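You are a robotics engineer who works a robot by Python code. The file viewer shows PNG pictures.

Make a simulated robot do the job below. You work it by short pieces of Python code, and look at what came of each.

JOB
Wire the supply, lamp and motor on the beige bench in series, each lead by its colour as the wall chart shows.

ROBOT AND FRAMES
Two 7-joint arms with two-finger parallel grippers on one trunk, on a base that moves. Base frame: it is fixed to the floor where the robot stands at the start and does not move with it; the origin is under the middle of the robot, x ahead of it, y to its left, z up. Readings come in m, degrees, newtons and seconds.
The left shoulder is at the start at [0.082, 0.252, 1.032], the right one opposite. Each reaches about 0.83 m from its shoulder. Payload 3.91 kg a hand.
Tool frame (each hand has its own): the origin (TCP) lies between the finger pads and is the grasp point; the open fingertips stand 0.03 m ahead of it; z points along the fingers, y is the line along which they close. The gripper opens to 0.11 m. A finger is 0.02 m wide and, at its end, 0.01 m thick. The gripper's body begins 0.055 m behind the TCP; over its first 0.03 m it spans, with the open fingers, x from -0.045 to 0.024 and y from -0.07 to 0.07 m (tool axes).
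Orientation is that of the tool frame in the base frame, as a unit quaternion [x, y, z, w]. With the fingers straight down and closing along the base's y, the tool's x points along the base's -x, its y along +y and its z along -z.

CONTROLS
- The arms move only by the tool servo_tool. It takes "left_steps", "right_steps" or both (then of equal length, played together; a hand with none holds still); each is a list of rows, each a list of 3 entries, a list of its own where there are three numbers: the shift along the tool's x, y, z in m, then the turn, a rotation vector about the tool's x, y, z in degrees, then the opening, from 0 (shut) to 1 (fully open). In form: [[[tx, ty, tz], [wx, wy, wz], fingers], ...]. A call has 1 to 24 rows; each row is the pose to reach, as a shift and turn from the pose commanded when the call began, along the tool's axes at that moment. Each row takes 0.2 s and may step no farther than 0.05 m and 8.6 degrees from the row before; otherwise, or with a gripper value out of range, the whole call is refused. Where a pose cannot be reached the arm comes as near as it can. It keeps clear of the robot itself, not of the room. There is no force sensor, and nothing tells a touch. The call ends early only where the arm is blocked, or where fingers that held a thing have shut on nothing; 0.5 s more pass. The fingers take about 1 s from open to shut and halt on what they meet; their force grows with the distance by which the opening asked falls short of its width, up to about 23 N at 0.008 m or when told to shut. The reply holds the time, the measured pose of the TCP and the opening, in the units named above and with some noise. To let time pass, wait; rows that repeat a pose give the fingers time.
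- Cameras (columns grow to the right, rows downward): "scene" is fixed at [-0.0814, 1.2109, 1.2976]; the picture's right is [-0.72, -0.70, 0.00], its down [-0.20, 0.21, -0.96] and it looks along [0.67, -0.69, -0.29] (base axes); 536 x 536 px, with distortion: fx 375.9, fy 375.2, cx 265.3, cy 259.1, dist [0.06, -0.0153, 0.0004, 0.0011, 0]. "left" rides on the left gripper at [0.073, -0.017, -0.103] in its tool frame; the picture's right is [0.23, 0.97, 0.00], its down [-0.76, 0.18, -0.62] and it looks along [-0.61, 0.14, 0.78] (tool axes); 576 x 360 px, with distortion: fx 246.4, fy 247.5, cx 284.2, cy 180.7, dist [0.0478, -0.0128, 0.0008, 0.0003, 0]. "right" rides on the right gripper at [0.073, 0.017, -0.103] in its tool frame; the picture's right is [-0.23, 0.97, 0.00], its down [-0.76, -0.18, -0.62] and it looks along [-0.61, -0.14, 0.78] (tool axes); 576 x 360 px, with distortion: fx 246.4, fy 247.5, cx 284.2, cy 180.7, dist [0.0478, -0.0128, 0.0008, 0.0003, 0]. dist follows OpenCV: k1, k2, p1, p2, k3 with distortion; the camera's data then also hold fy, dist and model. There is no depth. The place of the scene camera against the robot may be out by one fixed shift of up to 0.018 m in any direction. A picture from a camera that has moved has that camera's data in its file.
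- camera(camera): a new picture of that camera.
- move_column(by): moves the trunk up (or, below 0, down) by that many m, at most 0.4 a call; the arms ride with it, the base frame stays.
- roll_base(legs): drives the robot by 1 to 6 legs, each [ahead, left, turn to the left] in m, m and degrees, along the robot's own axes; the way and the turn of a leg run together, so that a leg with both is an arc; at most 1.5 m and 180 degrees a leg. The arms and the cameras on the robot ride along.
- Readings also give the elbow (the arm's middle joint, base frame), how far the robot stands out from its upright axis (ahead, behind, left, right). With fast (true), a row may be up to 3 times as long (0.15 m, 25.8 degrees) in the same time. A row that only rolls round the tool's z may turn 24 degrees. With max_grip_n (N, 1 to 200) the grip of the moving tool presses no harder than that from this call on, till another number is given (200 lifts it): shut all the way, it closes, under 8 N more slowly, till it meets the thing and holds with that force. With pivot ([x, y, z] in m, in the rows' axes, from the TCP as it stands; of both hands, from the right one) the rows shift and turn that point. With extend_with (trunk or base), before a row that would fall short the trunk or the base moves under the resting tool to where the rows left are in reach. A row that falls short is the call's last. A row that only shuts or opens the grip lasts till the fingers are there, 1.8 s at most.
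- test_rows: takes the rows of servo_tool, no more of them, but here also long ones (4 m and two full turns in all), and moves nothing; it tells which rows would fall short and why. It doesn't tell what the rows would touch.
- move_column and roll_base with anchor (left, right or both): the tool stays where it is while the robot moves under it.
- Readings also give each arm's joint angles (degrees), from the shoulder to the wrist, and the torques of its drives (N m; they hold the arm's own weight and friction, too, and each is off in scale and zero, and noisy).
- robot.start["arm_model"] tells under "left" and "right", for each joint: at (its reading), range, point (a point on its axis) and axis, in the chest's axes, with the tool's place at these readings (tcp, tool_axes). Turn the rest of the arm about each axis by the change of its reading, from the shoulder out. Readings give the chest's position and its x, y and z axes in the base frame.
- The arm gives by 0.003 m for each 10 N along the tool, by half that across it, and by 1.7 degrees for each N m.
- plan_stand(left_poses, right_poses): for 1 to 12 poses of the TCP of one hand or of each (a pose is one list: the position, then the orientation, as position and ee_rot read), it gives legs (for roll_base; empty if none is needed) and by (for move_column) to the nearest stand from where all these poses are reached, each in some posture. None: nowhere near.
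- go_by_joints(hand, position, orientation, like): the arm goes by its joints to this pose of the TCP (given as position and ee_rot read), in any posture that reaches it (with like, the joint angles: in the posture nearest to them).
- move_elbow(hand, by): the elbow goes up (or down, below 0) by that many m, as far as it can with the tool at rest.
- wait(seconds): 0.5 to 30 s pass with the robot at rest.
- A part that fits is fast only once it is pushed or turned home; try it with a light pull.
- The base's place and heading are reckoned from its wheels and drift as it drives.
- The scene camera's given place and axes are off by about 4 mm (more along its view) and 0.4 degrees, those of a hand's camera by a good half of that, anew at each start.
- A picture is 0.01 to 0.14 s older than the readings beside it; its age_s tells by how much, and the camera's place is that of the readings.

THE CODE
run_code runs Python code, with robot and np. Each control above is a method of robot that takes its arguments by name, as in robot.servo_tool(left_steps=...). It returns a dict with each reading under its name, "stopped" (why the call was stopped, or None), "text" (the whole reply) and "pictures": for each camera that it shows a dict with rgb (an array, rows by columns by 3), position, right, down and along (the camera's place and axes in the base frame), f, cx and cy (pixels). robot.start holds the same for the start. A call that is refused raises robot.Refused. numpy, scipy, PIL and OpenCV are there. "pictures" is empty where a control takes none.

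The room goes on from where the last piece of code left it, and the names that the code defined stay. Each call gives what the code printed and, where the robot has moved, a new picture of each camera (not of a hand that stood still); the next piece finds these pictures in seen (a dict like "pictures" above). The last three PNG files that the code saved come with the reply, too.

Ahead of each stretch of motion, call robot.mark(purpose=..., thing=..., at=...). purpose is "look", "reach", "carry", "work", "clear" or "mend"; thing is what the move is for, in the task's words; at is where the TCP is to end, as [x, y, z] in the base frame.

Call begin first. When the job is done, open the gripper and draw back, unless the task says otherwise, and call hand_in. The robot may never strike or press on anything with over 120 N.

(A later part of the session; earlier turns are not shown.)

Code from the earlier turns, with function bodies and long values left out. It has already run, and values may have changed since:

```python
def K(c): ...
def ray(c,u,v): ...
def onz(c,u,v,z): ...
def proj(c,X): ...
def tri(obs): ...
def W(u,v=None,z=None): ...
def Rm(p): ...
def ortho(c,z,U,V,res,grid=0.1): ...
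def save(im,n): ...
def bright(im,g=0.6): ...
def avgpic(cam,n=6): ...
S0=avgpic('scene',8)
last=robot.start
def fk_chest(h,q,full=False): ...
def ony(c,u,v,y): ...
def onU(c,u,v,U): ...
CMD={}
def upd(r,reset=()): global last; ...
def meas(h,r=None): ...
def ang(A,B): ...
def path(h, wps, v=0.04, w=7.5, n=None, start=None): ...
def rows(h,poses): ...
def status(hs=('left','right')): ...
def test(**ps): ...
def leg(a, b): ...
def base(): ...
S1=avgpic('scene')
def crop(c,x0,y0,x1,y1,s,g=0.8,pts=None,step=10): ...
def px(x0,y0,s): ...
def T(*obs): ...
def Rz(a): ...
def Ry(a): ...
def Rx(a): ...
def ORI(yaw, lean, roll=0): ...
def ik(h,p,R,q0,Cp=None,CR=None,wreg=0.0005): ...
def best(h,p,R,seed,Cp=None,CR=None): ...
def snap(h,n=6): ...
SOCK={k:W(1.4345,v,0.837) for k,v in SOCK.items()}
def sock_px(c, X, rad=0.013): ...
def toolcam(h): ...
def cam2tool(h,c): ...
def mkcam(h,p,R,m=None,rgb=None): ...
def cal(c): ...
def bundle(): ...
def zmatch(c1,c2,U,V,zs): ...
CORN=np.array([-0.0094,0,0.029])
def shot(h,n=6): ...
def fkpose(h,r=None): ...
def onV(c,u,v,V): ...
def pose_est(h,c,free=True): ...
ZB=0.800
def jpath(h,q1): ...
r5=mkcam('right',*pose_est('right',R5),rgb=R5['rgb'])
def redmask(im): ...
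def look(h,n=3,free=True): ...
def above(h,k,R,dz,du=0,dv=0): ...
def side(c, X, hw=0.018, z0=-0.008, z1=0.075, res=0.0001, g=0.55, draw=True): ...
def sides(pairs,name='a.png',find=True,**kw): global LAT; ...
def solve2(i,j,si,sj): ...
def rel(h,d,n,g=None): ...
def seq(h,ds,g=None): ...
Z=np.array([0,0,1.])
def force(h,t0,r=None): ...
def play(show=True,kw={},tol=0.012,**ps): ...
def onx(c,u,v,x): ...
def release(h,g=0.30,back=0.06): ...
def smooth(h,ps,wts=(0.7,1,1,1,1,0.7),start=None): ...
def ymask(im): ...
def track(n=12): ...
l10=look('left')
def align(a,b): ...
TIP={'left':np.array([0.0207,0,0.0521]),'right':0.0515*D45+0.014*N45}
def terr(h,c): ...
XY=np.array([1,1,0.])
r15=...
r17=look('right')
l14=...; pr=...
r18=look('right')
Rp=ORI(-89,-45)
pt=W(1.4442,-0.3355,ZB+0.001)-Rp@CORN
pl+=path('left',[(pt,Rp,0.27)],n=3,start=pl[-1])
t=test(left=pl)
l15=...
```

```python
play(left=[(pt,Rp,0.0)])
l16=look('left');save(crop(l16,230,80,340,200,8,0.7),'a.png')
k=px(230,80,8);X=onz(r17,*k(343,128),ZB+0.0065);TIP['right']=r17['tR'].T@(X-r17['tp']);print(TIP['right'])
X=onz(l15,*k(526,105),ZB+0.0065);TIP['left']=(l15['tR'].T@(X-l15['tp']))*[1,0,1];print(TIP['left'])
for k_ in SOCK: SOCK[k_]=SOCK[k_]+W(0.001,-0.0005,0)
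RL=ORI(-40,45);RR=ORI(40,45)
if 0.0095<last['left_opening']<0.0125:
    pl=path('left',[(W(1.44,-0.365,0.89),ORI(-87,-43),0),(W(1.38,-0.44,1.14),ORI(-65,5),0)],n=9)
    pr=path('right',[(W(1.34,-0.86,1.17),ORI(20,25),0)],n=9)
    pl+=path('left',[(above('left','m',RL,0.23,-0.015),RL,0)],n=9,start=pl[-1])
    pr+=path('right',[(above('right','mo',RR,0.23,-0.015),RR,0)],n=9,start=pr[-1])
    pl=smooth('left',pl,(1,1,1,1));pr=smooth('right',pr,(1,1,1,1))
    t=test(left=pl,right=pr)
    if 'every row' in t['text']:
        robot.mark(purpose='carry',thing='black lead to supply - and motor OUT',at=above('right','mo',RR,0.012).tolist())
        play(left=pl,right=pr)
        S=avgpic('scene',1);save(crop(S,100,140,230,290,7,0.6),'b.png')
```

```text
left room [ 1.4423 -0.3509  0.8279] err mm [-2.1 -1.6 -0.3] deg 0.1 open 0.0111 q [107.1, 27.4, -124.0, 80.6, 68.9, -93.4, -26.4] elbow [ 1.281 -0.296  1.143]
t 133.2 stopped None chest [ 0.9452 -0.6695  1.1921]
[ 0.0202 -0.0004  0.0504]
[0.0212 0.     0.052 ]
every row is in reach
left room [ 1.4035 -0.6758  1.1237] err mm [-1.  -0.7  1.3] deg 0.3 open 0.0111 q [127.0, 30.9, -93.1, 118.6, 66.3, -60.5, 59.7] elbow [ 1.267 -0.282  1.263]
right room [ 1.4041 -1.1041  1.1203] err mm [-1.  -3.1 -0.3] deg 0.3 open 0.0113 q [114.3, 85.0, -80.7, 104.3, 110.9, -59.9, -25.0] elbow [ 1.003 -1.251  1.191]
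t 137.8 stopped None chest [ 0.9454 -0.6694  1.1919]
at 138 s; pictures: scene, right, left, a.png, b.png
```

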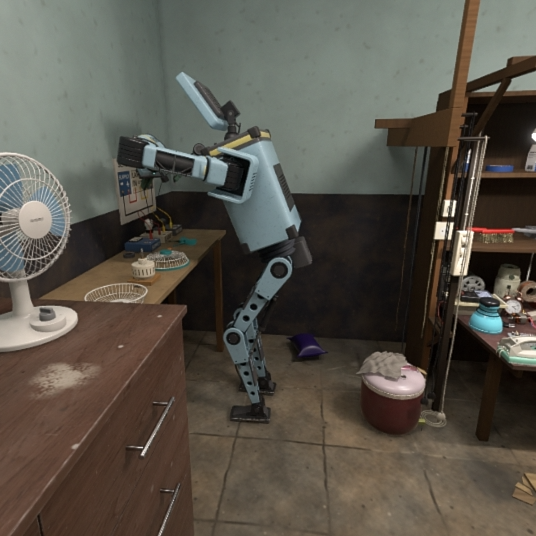

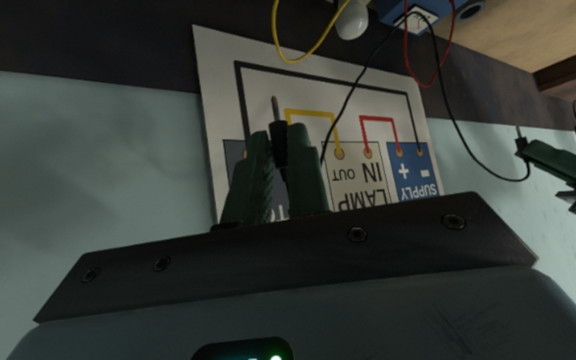

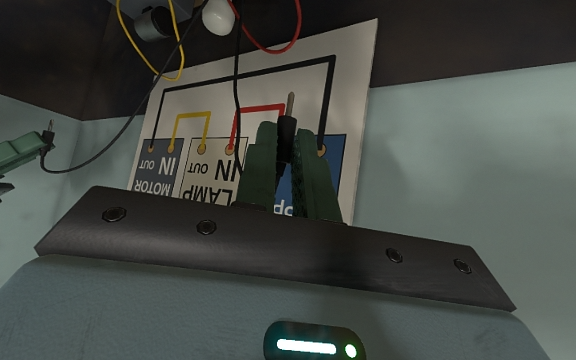

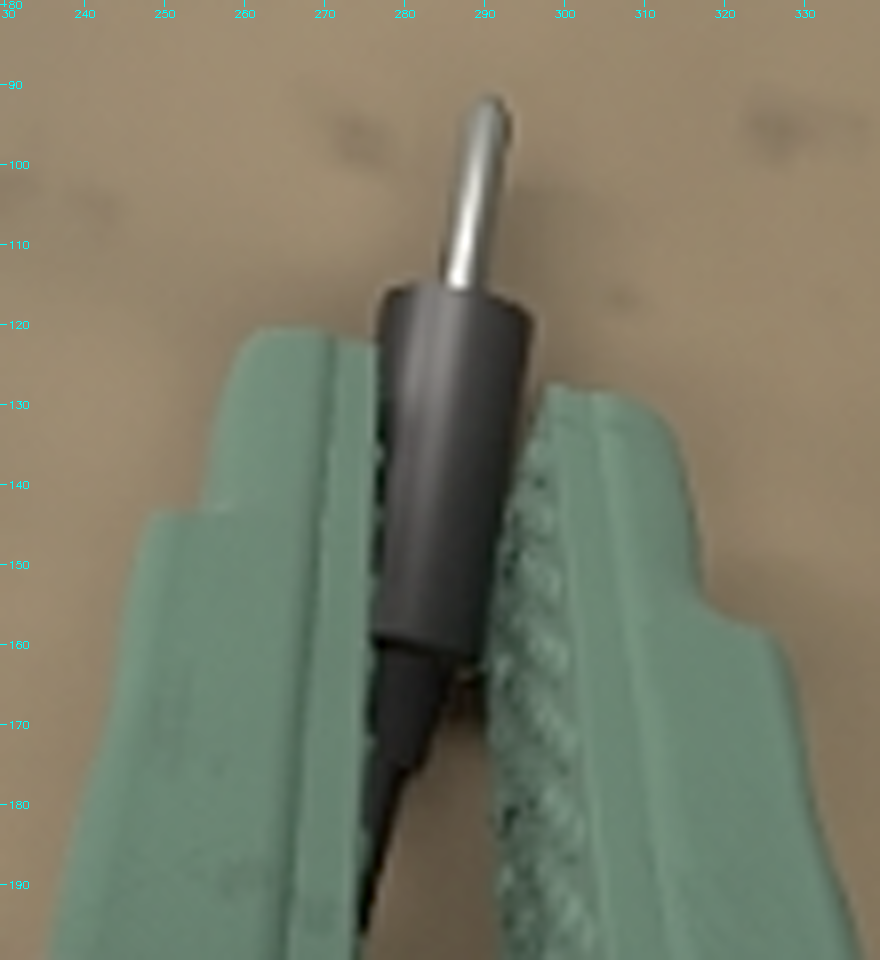

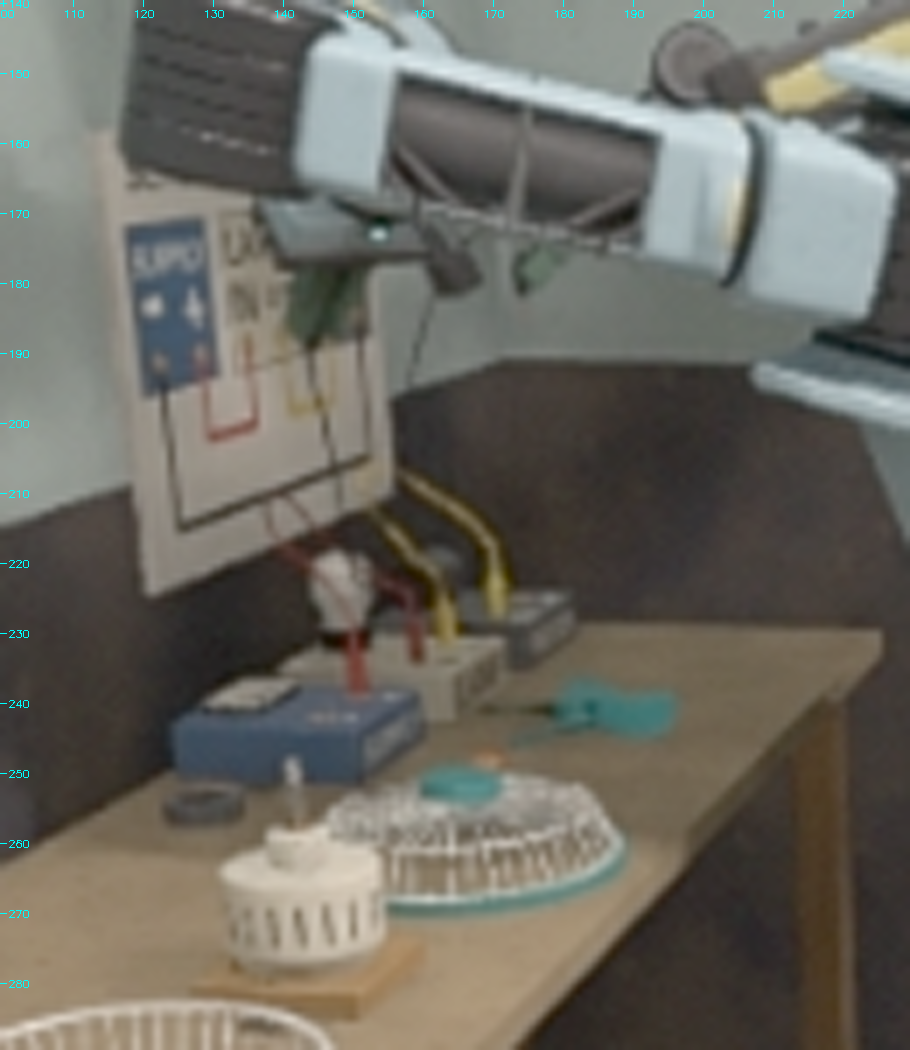

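```python
pl=path('left',[(above('left','m',RL,0.10,0.002),RL,0),(above('left','m',RL,0.03),RL,0)],n=8)
pr=path('right',[(above('right','mo',RR,0.10,0.002),RR,0),(above('right','mo',RR,0.03),RR,0)],n=8)
pl+=path('left',[(above('left','m',RL,0.009),RL,0)],n=3,start=pl[-1])
pr+=path('right',[(above('right','mo',RR,0.009),RR,0)],n=3,start=pr[-1])
t=test(left=pl,right=pr)
if 'every row' in t['text']:
    play(left=pl,right=pr)
    T0={h:np.array(last[h+'_joint torques']) for h in CMD}
    l17=look('left');r19=look('right')
    sides([(l17,'m'),(r19,'m'),(l17,'mo'),(r19,'mo')],z1=0.07)
```

```text
every row is in reach
left room [ 1.42   -0.6776  0.9029] err mm [ 0.4 -2.5  1.5] deg 0.3 open 0.0111 q [101.9, 28.1, -105.0, 111.0, 31.4, -50.2, 68.7] elbow [ 1.278 -0.294  1.124]
right room [ 1.4184 -1.1022  0.9001] err mm [-1.6 -1.3  0.5] deg 0.3 open 0.0113 q [90.6, 78.7, -91.0, 96.4, 115.6, -30.3, -45.2] elbow [ 1.034 -1.246  1.149]
t 140.4 stopped None chest [ 0.9461 -0.6685  1.1916]
left m seen-model mm [-0.2  1.4  0. ] 0.0083 True
right m seen-model mm [15.2  2.5  0. ] 0.0056 False
left mo seen-model mm [16.4  5.6  0. ] 0.0102 False
right mo seen-model mm [0.9 0.3 0. ] 0.0084 True
at 140 s; pictures: scene, right, left, a.png
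```

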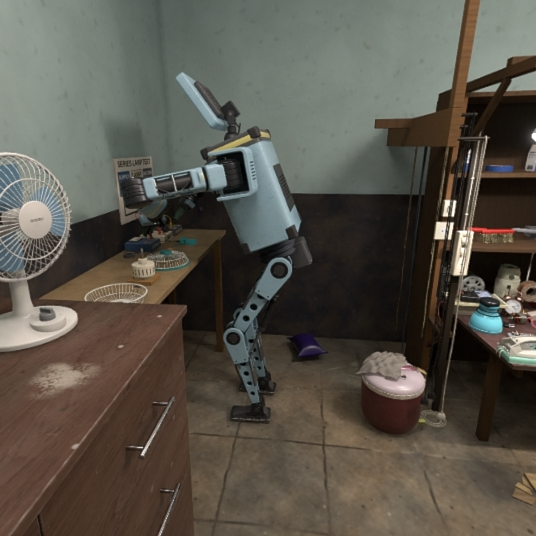

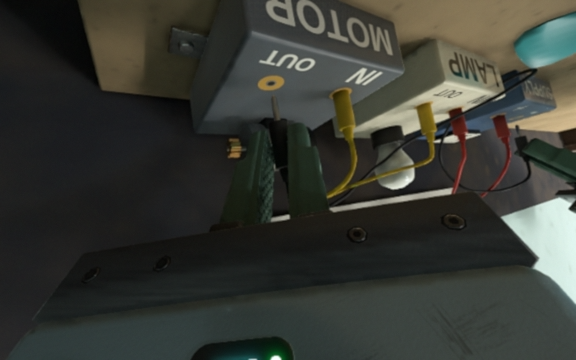

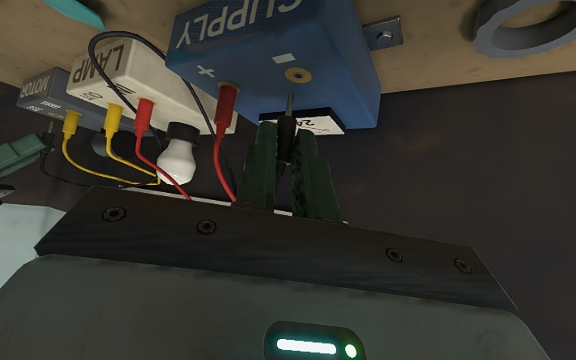

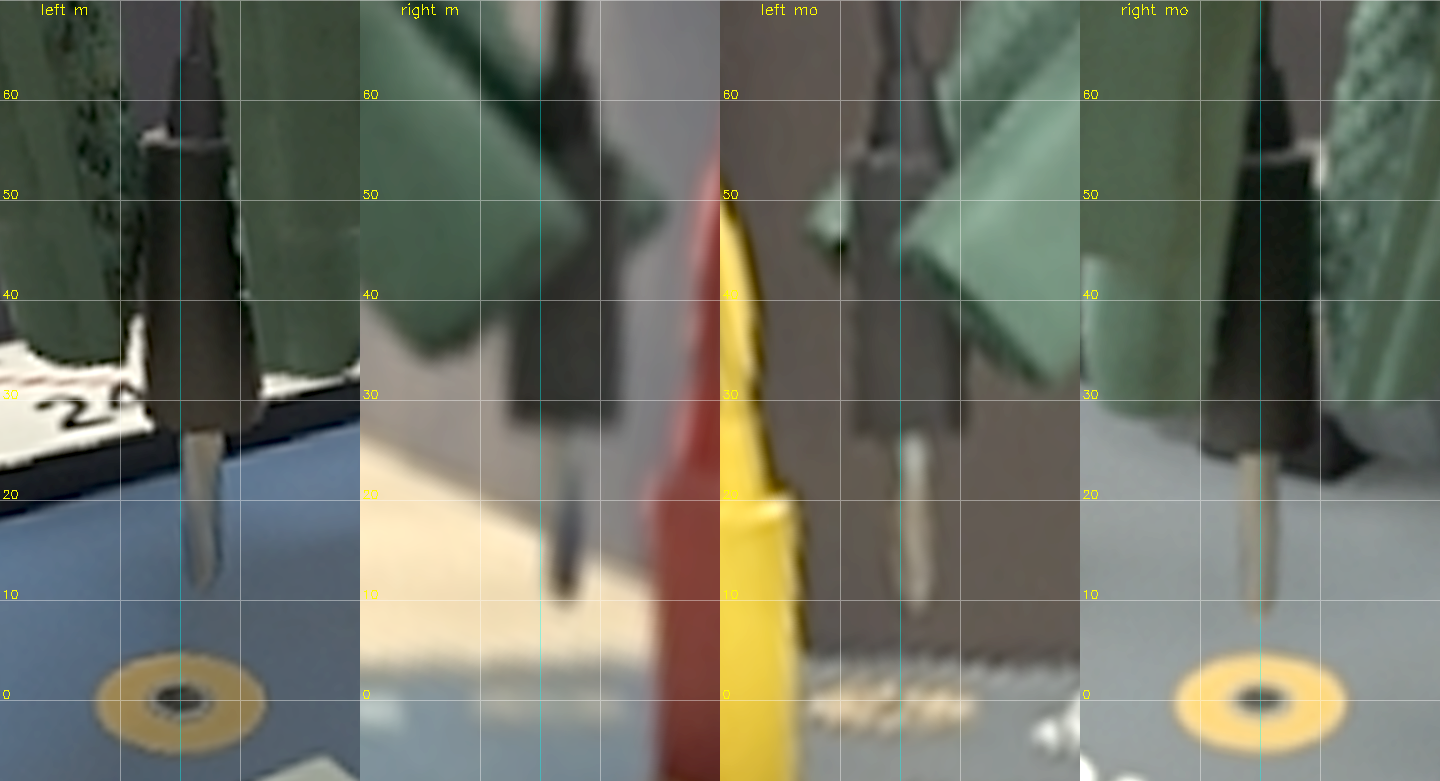

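```python
ol=solve2(0,1,0.0023,0.0018);orr=solve2(2,3,0.0025,0.0)
el_,er_=terr('left',l17),terr('right',r19);print(Rm(ol),Rm(el_),Rm(orr),Rm(er_))
dl=-(ol-0.5*el_)*XY;dr=-(orr-0.5*er_)*XY
robot.mark(purpose='work',thing='black lead into supply - and motor OUT',at=(CMD['right'][0]+dr-[0,0,0.027]).tolist())
play(left=rel('left',dl-0.008*Z,3),right=rel('right',dr-0.007*Z,3))
T0={h:np.array(last[h+'_joint torques']) for h in CMD}
l17=look('left');r19=look('right')
sides([(l17,'m'),(r19,'m'),(l17,'mo'),(r19,'mo')],z1=0.055)
```

```text
[ 0.001  -0.0034  0.    ] [ 0.0006 -0.002   0.0015] [-0.0022 -0.0014  0.    ] [-0.0013 -0.0013  0.0007]
left room [ 1.4188 -0.6737  0.8932] err mm [-0.1 -1.  -0.2] deg 0.3 open 0.0111 q [100.7, 28.3, -105.2, 110.7, 29.9, -49.8, 69.0] elbow [ 1.276 -0.296  1.116]
right room [ 1.4206 -1.1015  0.8927] err mm [-1.1 -1.3  0.1] deg 0.3 open 0.0113 q [93.8, 77.8, -95.7, 95.7, 117.1, -28.8, -46.4] elbow [ 1.039 -1.245  1.152]
t 141.4 stopped None chest [ 0.9461 -0.6684  1.1914]
left m seen-model mm [0.7 1.4 0. ] 0.0086 True
right m seen-model mm [18.1 -0.5  0. ] 0.0101 False
left mo seen-model mm [16.5  7.6  0. ] 0.0099 False
right mo seen-model mm [ 0.1 -0.8  0. ] 0.0086 True
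at 141 s; pictures: scene, right, left, a.png
```

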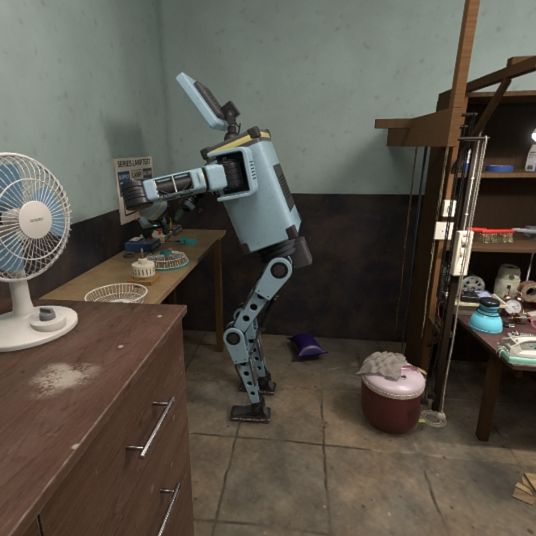

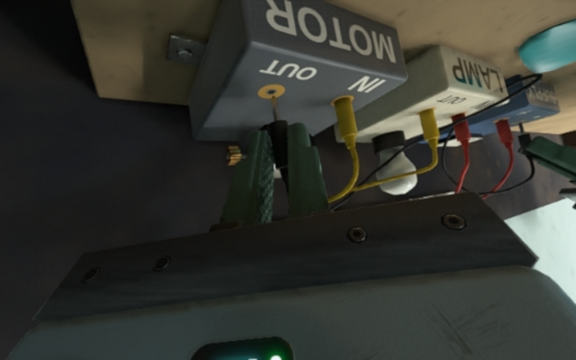

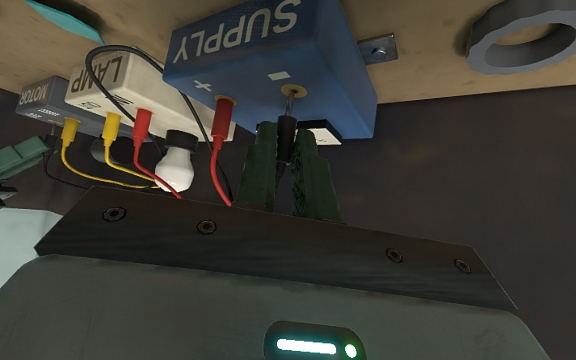

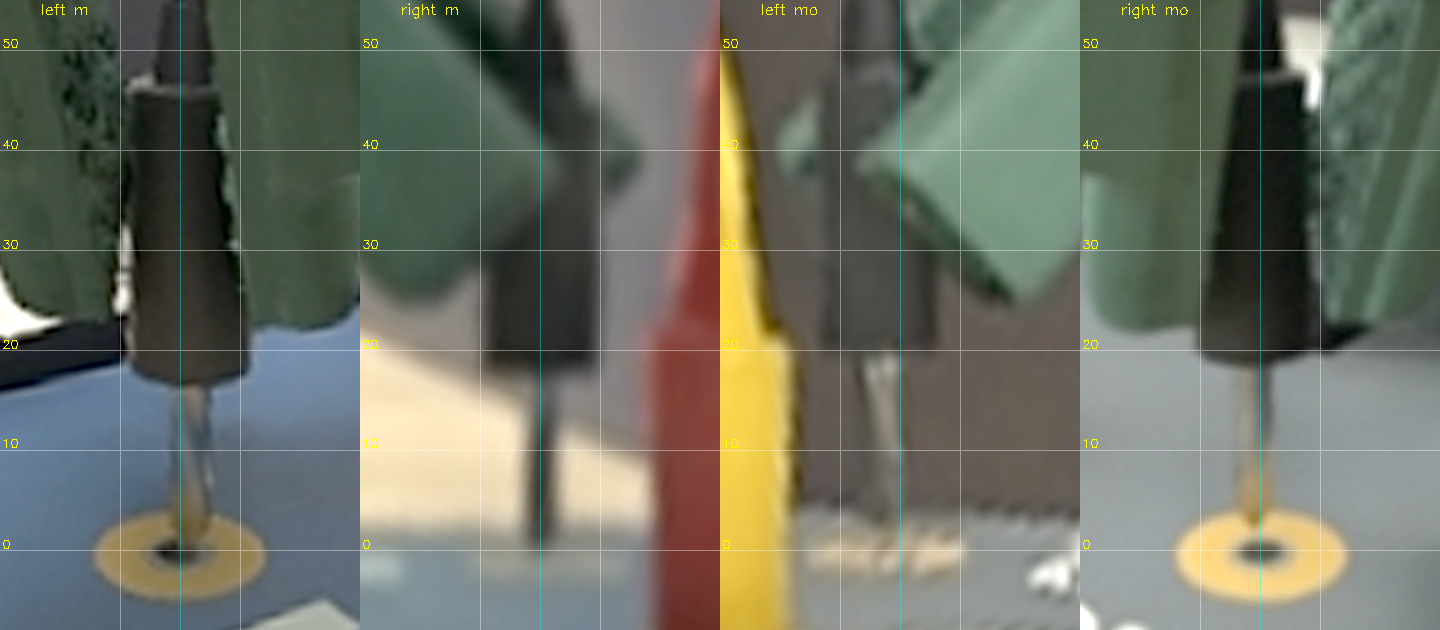

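```python
dl=-0.8*solve2(0,1,0.0011,-0.0003);dr=-0.8*solve2(2,3,-0.0001,-0.0006);print(Rm(dl),Rm(dr))
play(left=seq('left',[dl-0.001*Z,dl-0.004*Z,dl-0.0065*Z]),right=seq('right',[dr-0.002*Z,dr-0.005*Z,dr-0.0085*Z]))
for h in CMD: print(h,force(h,T0[h]))
l17=look('left');r19=look('right')
sides([(l17,'m'),(r19,'m'),(l17,'mo'),(r19,'mo')],z1=0.05,find=False)
```

```text
[0.0004 0.0008 0.    ] [ 0.0001 -0.0005  0.    ]
left room [ 1.4189 -0.6751  0.888 ] err mm [-0.4 -3.1  1.1] deg 0.5 open 0.0111 q [99.8, 28.3, -105.1, 110.3, 28.5, -49.6, 69.2] elbow [ 1.273 -0.296  1.11 ]
right room [ 1.4202 -1.1037  0.886 ] err mm [-1.5 -3.   1.9] deg 0.3 open 0.0113 q [92.4, 77.4, -95.4, 94.9, 118.4, -27.9, -48.2] elbow [ 1.041 -1.244  1.149]
t 142.3 stopped None chest [ 0.9461 -0.6685  1.1915]
left [-0.9 -1.6 -3.7]
right [-1.  -0.1 -1.4]
at 142 s; pictures: scene, right, left, a.png
```

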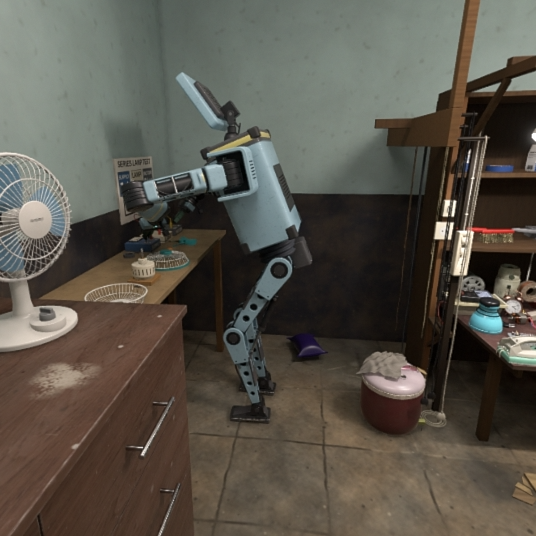

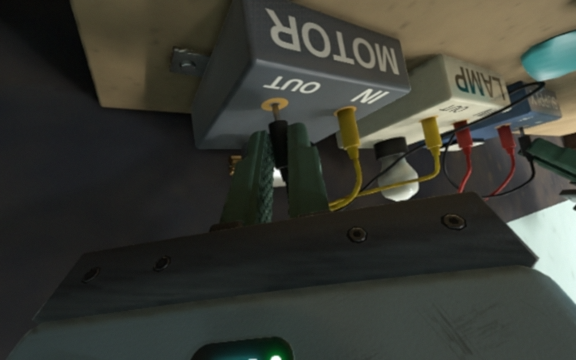

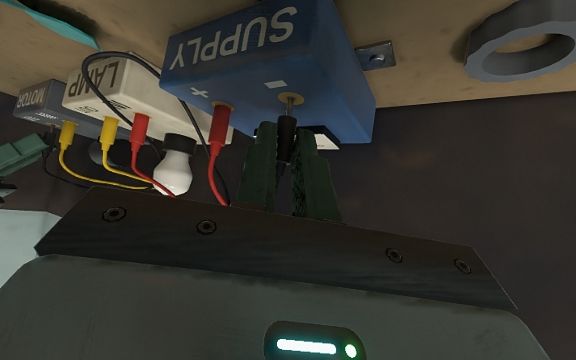

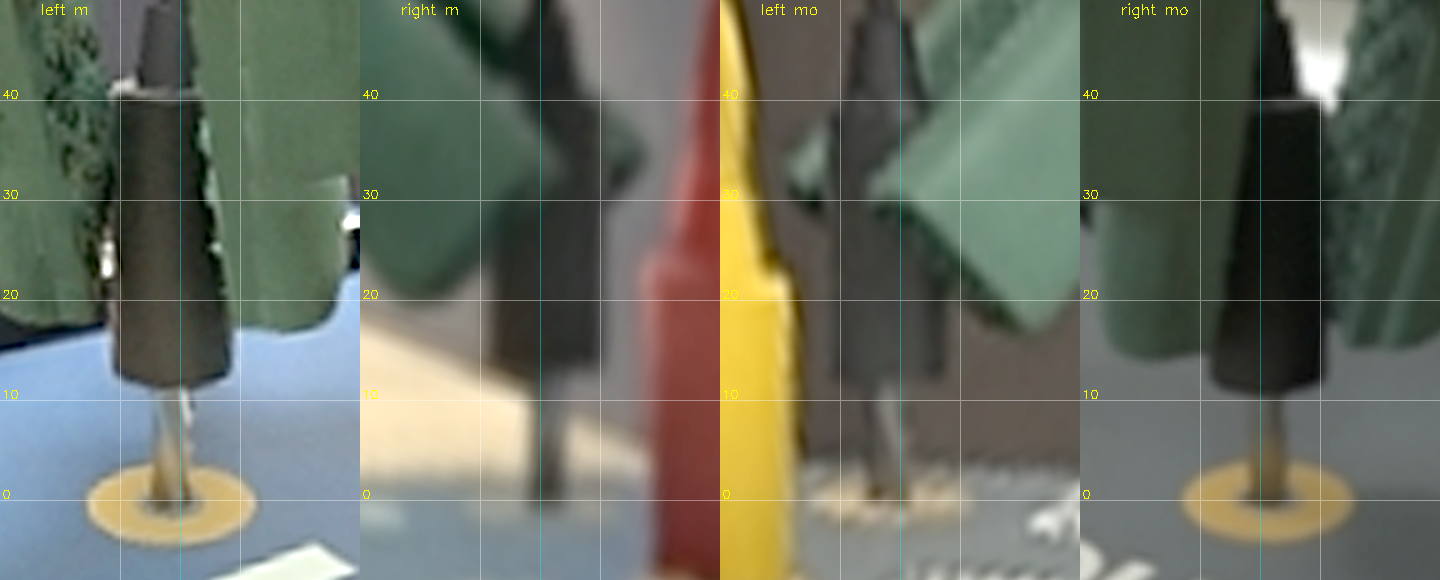

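```python
st=[-d*Z for d in (0.004,0.009,0.013,0.017,0.020)]
play(tol=0.02,left=seq('left',st),right=seq('right',st))
for h in CMD: print(h,force(h,T0[h]))
l17=look('left',free=False);r19=look('right',free=False)
sides([(l17,'m'),(r19,'m'),(l17,'mo'),(r19,'mo')],z1=0.045,find=False)
```

```text
left room [ 1.4191 -0.673   0.8737] err mm [-0.2 -1.   6.8] deg 1.1 open 0.011 q [98.2, 28.1, -106.1, 108.9, 25.5, -48.0, 70.5] elbow [ 1.271 -0.296  1.105]
right room [ 1.4207 -1.103   0.8728] err mm [-1.  -2.3  8.7] deg 0.7 open 0.0113 q [89.6, 76.3, -94.5, 93.1, 121.4, -26.3, -52.1] elbow [ 1.044 -1.241  1.141]
t 143.7 stopped None chest [ 0.944  -0.6689  1.1911]
left [ -3.9   2.1 -11.1]
right [  0.5   1.3 -11.5]
at 144 s; pictures: scene, right, left, a.png
```

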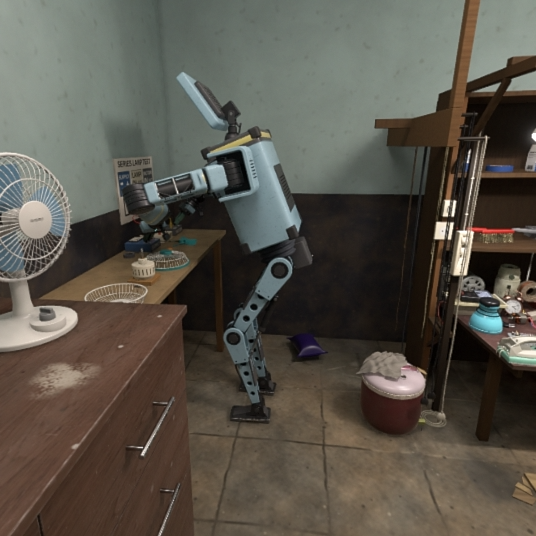

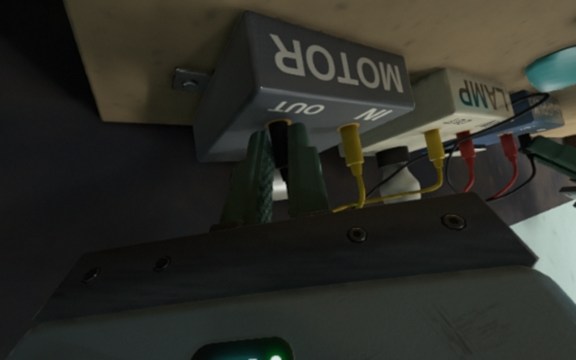

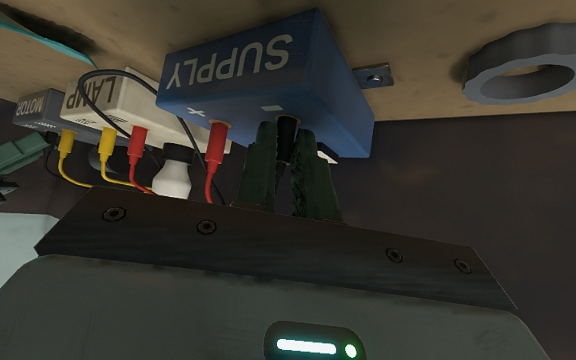

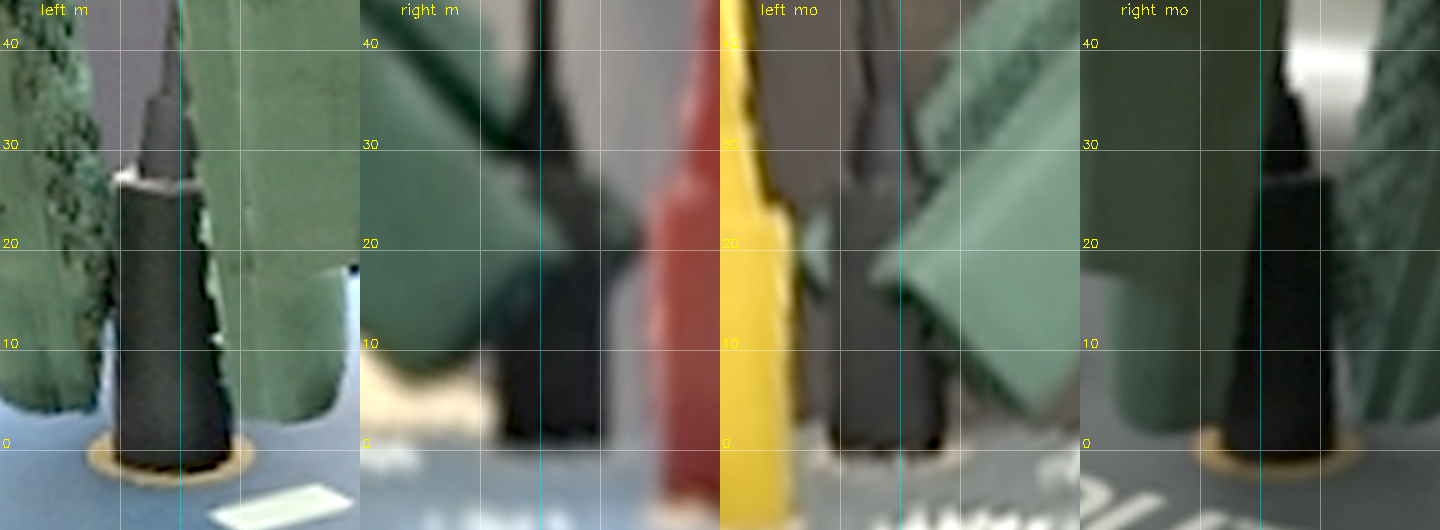

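```python
robot.mark(purpose='work',thing='black lead, light pull on both plugs',at=meas('right')[0].tolist())
play(tol=0.02,left=seq('left',[0.005*Z,0.0098*Z]),right=seq('right',[0.006*Z,0.0113*Z]))
for h in CMD: print(h,force(h,T0[h]))
l17=look('left',free=False);r19=look('right',free=False)
sides([(l17,'m'),(r19,'m'),(l17,'mo'),(r19,'mo')],z1=0.045,find=False)
```

```text
left room [ 1.4189 -0.6732  0.8745] err mm [-0.4 -1.2 -2.2] deg 0.2 open 0.011 q [98.9, 28.1, -106.1, 109.3, 27.3, -48.4, 69.8] elbow [ 1.275 -0.294  1.104]
right room [ 1.4213 -1.1028  0.8733] err mm [-0.4 -2.1 -2.1] deg 0.4 open 0.0113 q [90.6, 76.7, -94.9, 94.0, 119.1, -27.0, -49.6] elbow [ 1.044 -1.241  1.141]
t 144.3 stopped None chest [ 0.9473 -0.6695  1.1911]
left [-2.4  3.6  4.4]
right [-4.3 -1.7  5.1]
at 144 s; pictures: scene, a.png
```

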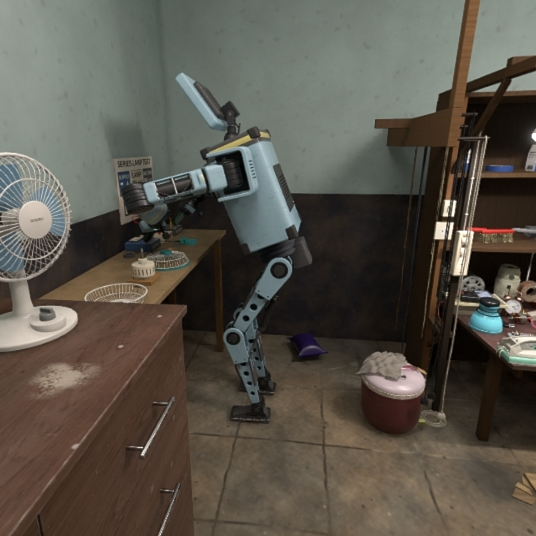

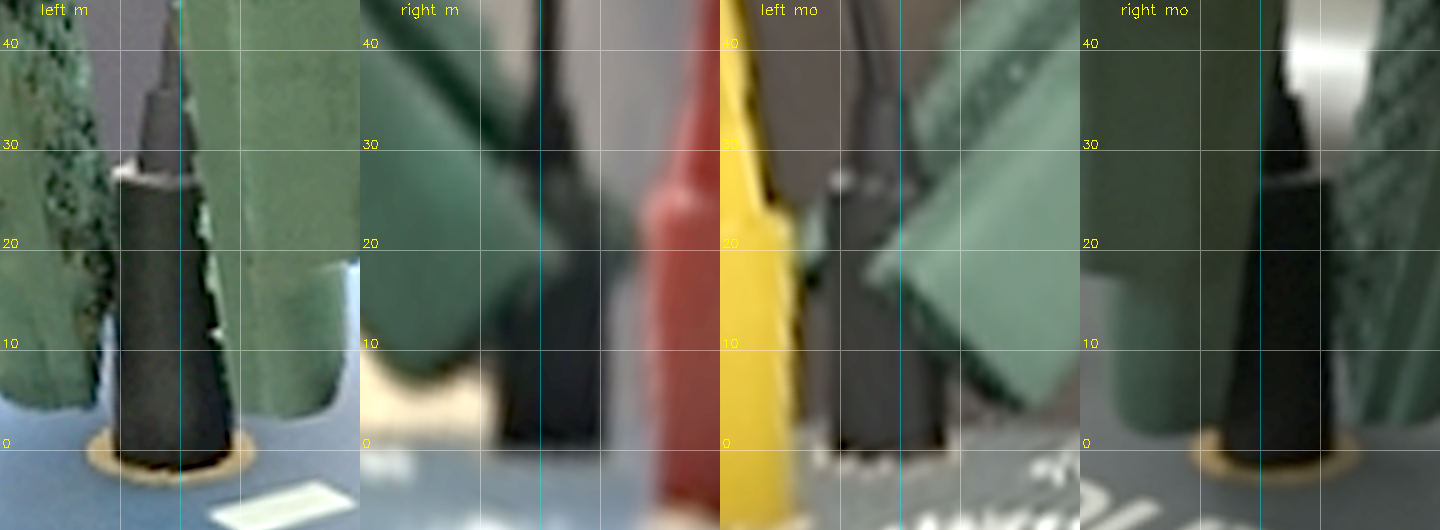

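```python
pl=release('left');pr=release('right')
pl+=path('left',[(W(1.28,-0.64,1.02),ORI(-35,25),1.0)],n=6,start=pl[-1])
pr+=path('right',[(W(1.28,-1.08,1.02),ORI(30,25),1.0)],n=6,start=pr[-1])
t=test(left=pl,right=pr)
if 'every row' in t['text']:
    robot.mark(purpose='clear',thing='black lead',at=pr[-1][0].tolist())
    play(left=pl,right=pr)
    lf=look('left');rf=look('right')
    save(crop(lf,150,0,520,200,4,0.7,step=50),'a.png');save(crop(rf,140,0,510,200,4,0.7,step=50),'b.png')
    S=avgpic('scene',4);save(np.vstack([crop(S0,40,200,240,320,6,0.7,step=50),crop(S,40,200,240,320,6,0.7,step=50)]),'c.png')
```

```text
every row is in reach
left room [ 1.2794 -0.6391  1.0203] err mm [-0.6  0.9  0.3] deg 0.2 open 0.1098 q [120.4, 28.5, -95.7, 135.5, 69.3, -77.3, 77.6] elbow [ 1.282 -0.295  1.223]
right room [ 1.2783 -1.0815  1.0235] err mm [-1.7 -1.5  3.5] deg 0.3 open 0.1101 q [102.1, 98.1, -78.3, 131.0, 91.5, -65.8, 1.6] elbow [ 0.929 -1.255  1.19 ]
t 147.0 stopped None chest [ 0.9448 -0.6682  1.1901]
at 147 s; pictures: scene, right, left, a.png, b.png, c.png
```

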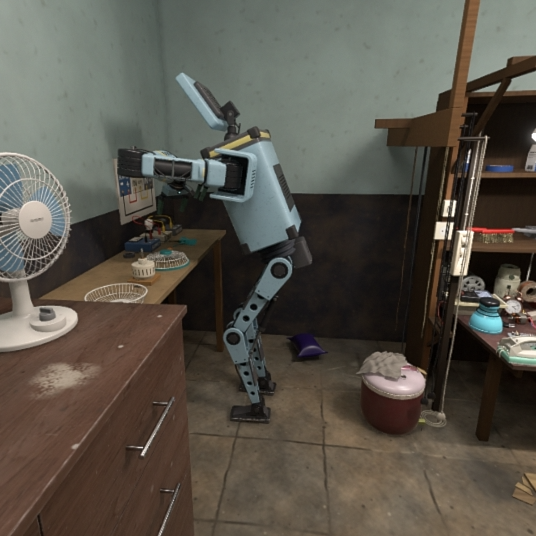

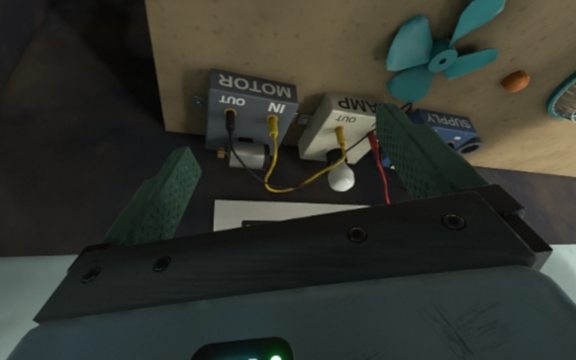

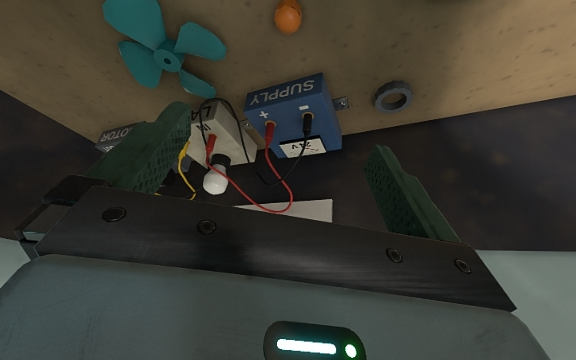

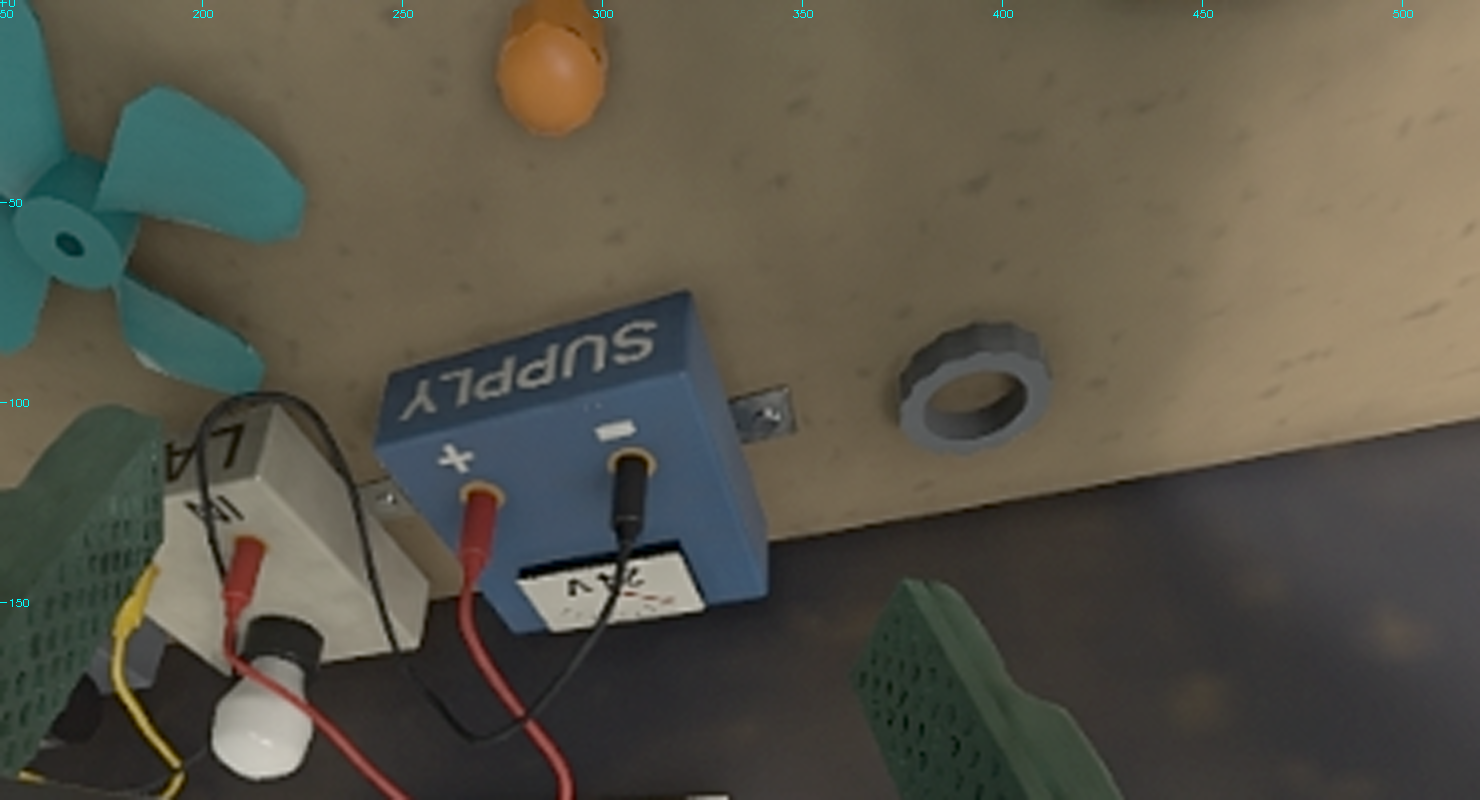

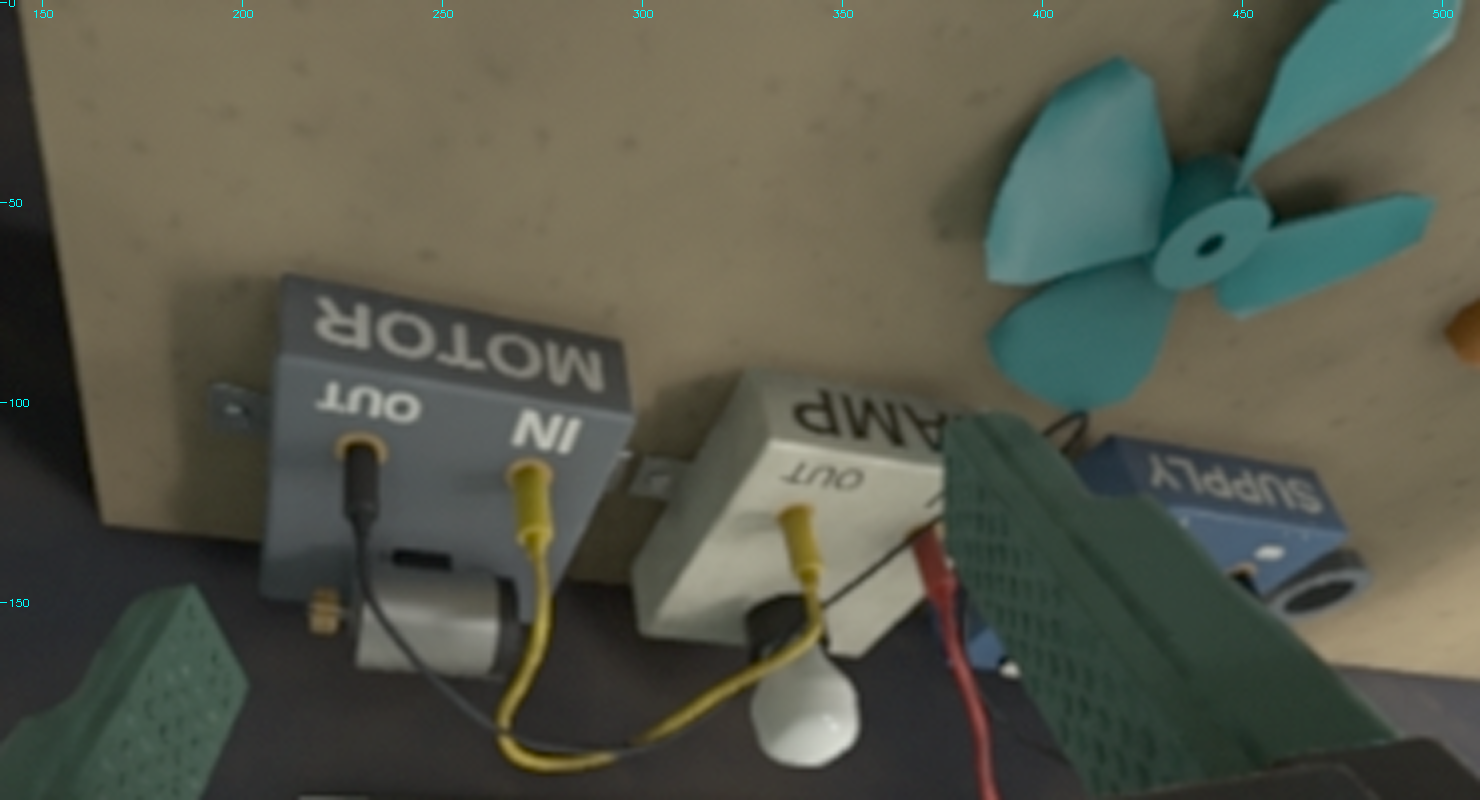

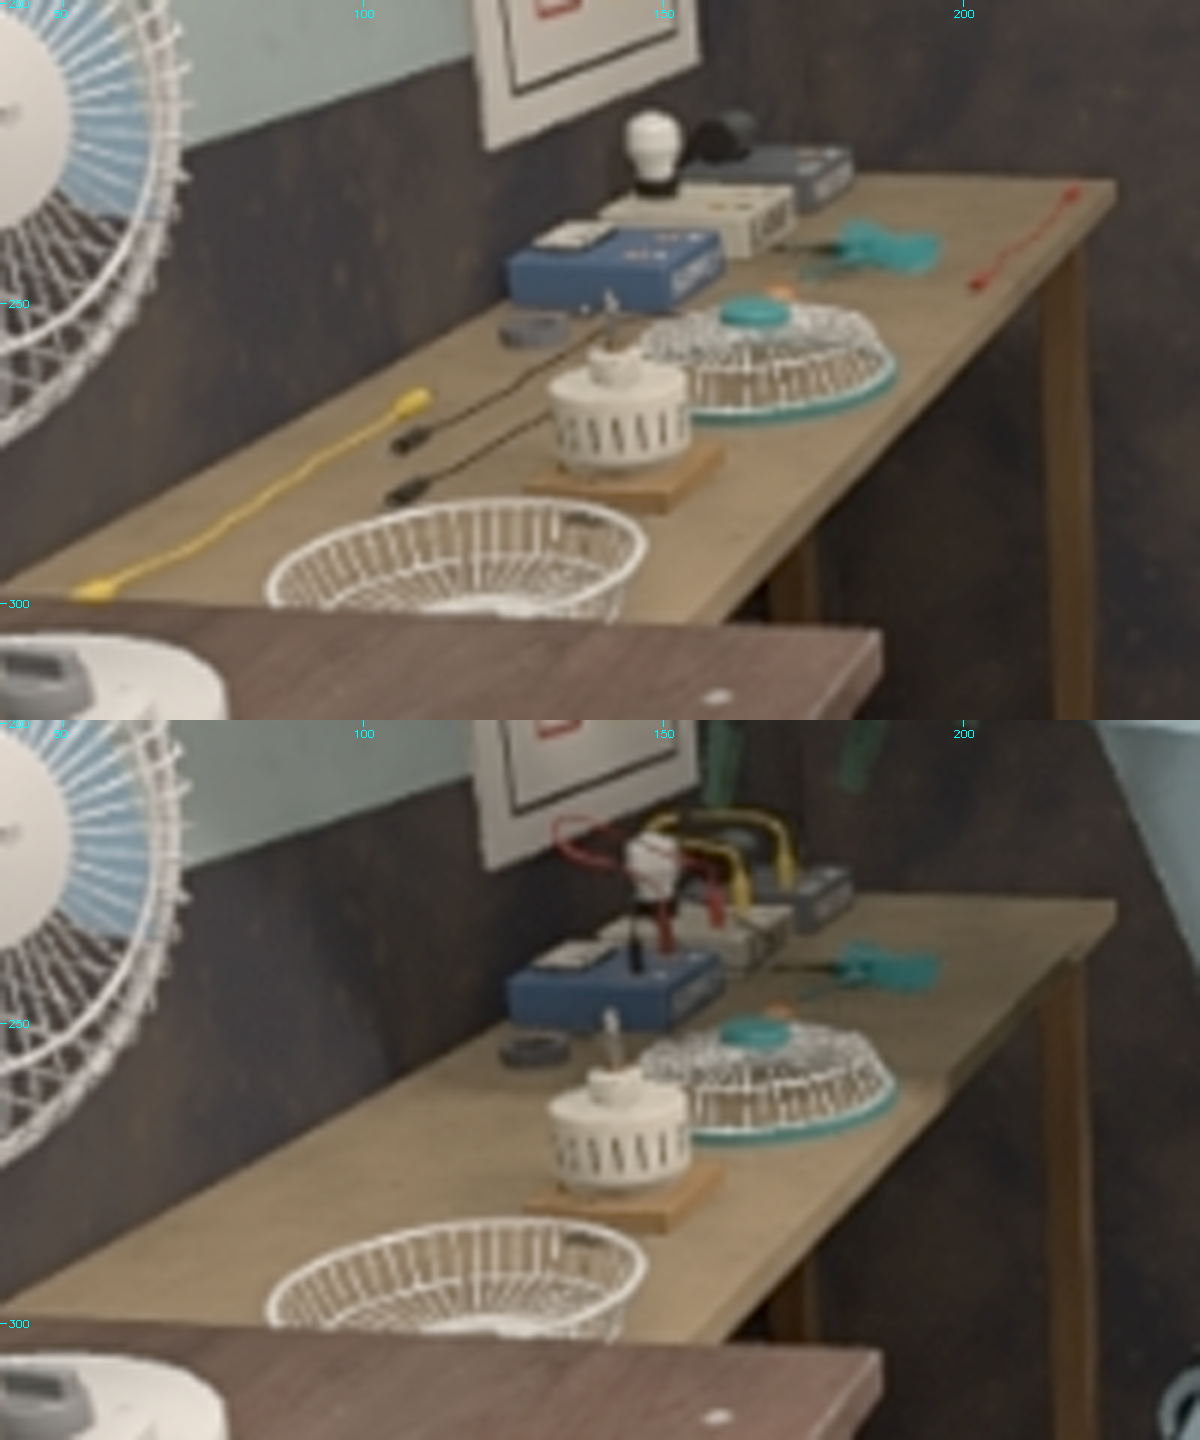

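```python
sides([(lf,'m'),(lf,'p'),(lf,'li'),(rf,'lo'),(rf,'mi'),(rf,'mo')],z1=0.045,z0=-0.014,hw=0.0125,find=False)
S=avgpic('scene',10)
save(np.hstack([crop(c,150,228,200,262,10,0.7) for c in (S0,S1,S)]),'b.png')
for c in (S0,S1,S):
    im=c['rgb'][244:252,163:177].astype(float);s=(im[...,0]-im[...,1])/(im.sum(2)+1);s=np.clip(s-np.median(s)-0.4*(s.max()-np.median(s)),0,None)
    yy,xx=np.mgrid[244:252,163:177];print((s*xx).sum()/s.sum(),(s*yy).sum()/s.sum())
save(np.hstack([bright(ortho(c,0.82,(1.22,1.52),(-0.92,-0.54),0.0008,0.05),0.7) for c in (r5,l10,lf)]),'c.png')
```

```text
169.9163635607535 247.42467676679615
169.97957446503327 247.52332463205497
169.80749620143197 247.1555573666647
at 147 s; pictures: a.png, b.png, c.png
```

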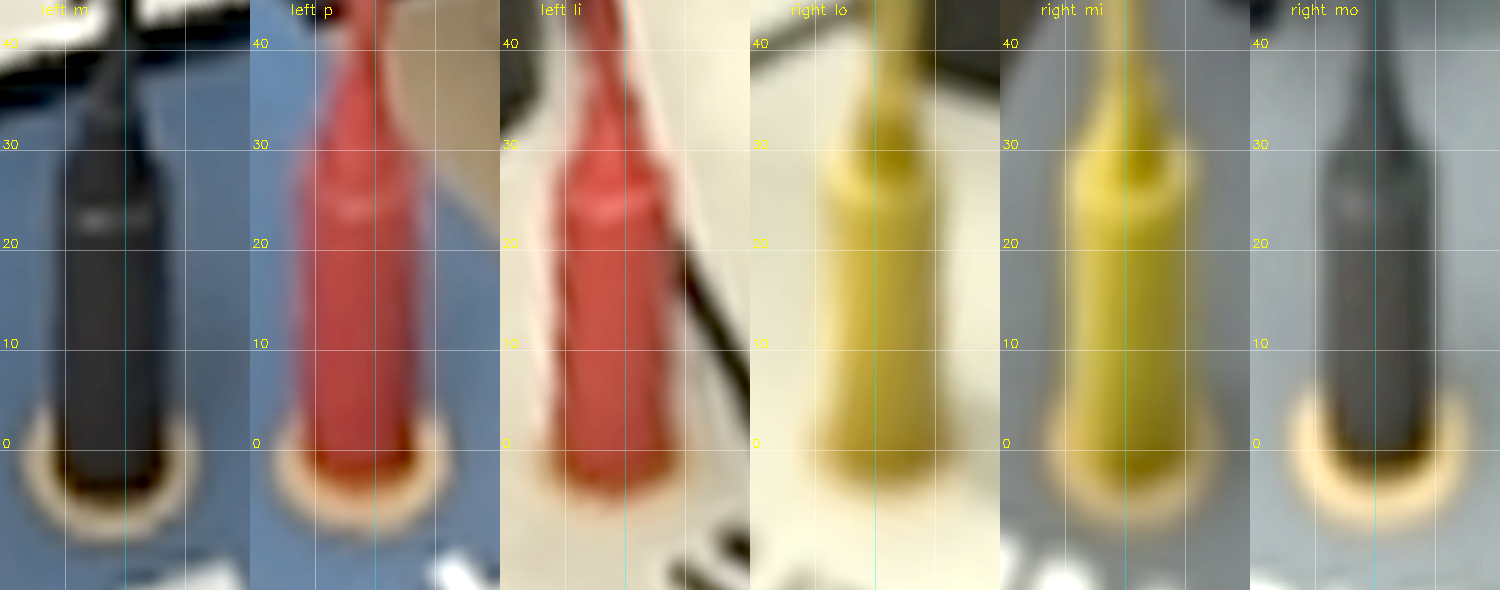

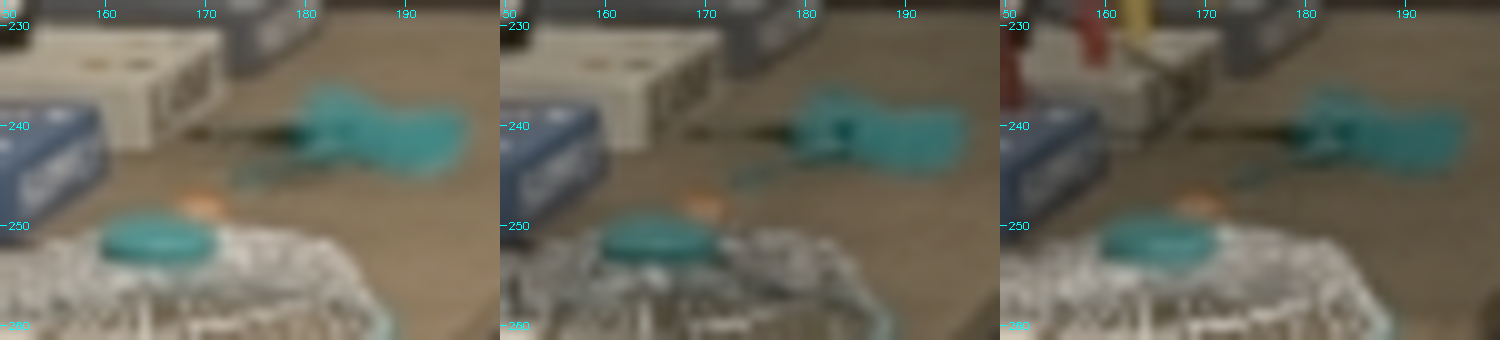

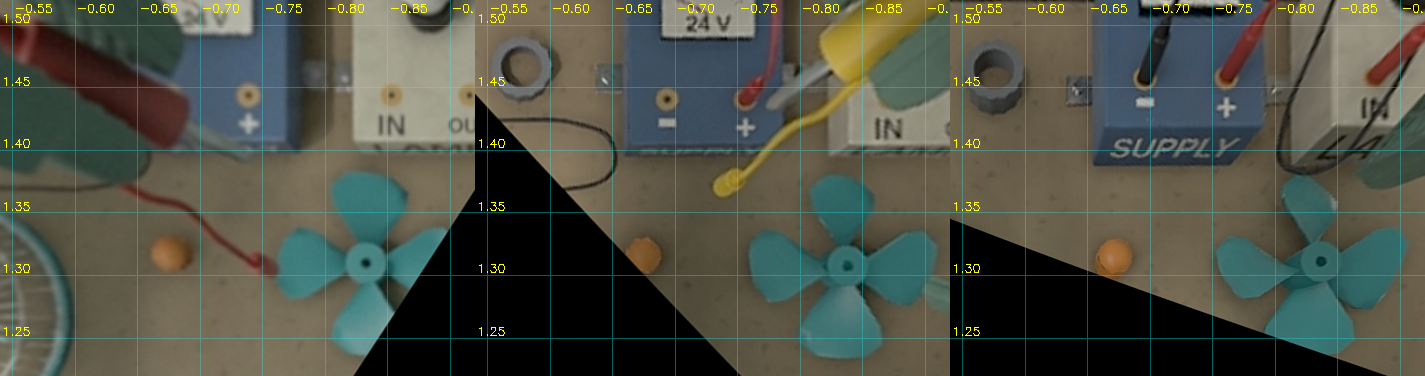

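Request:
hand_in()

```text
Handed in.
```

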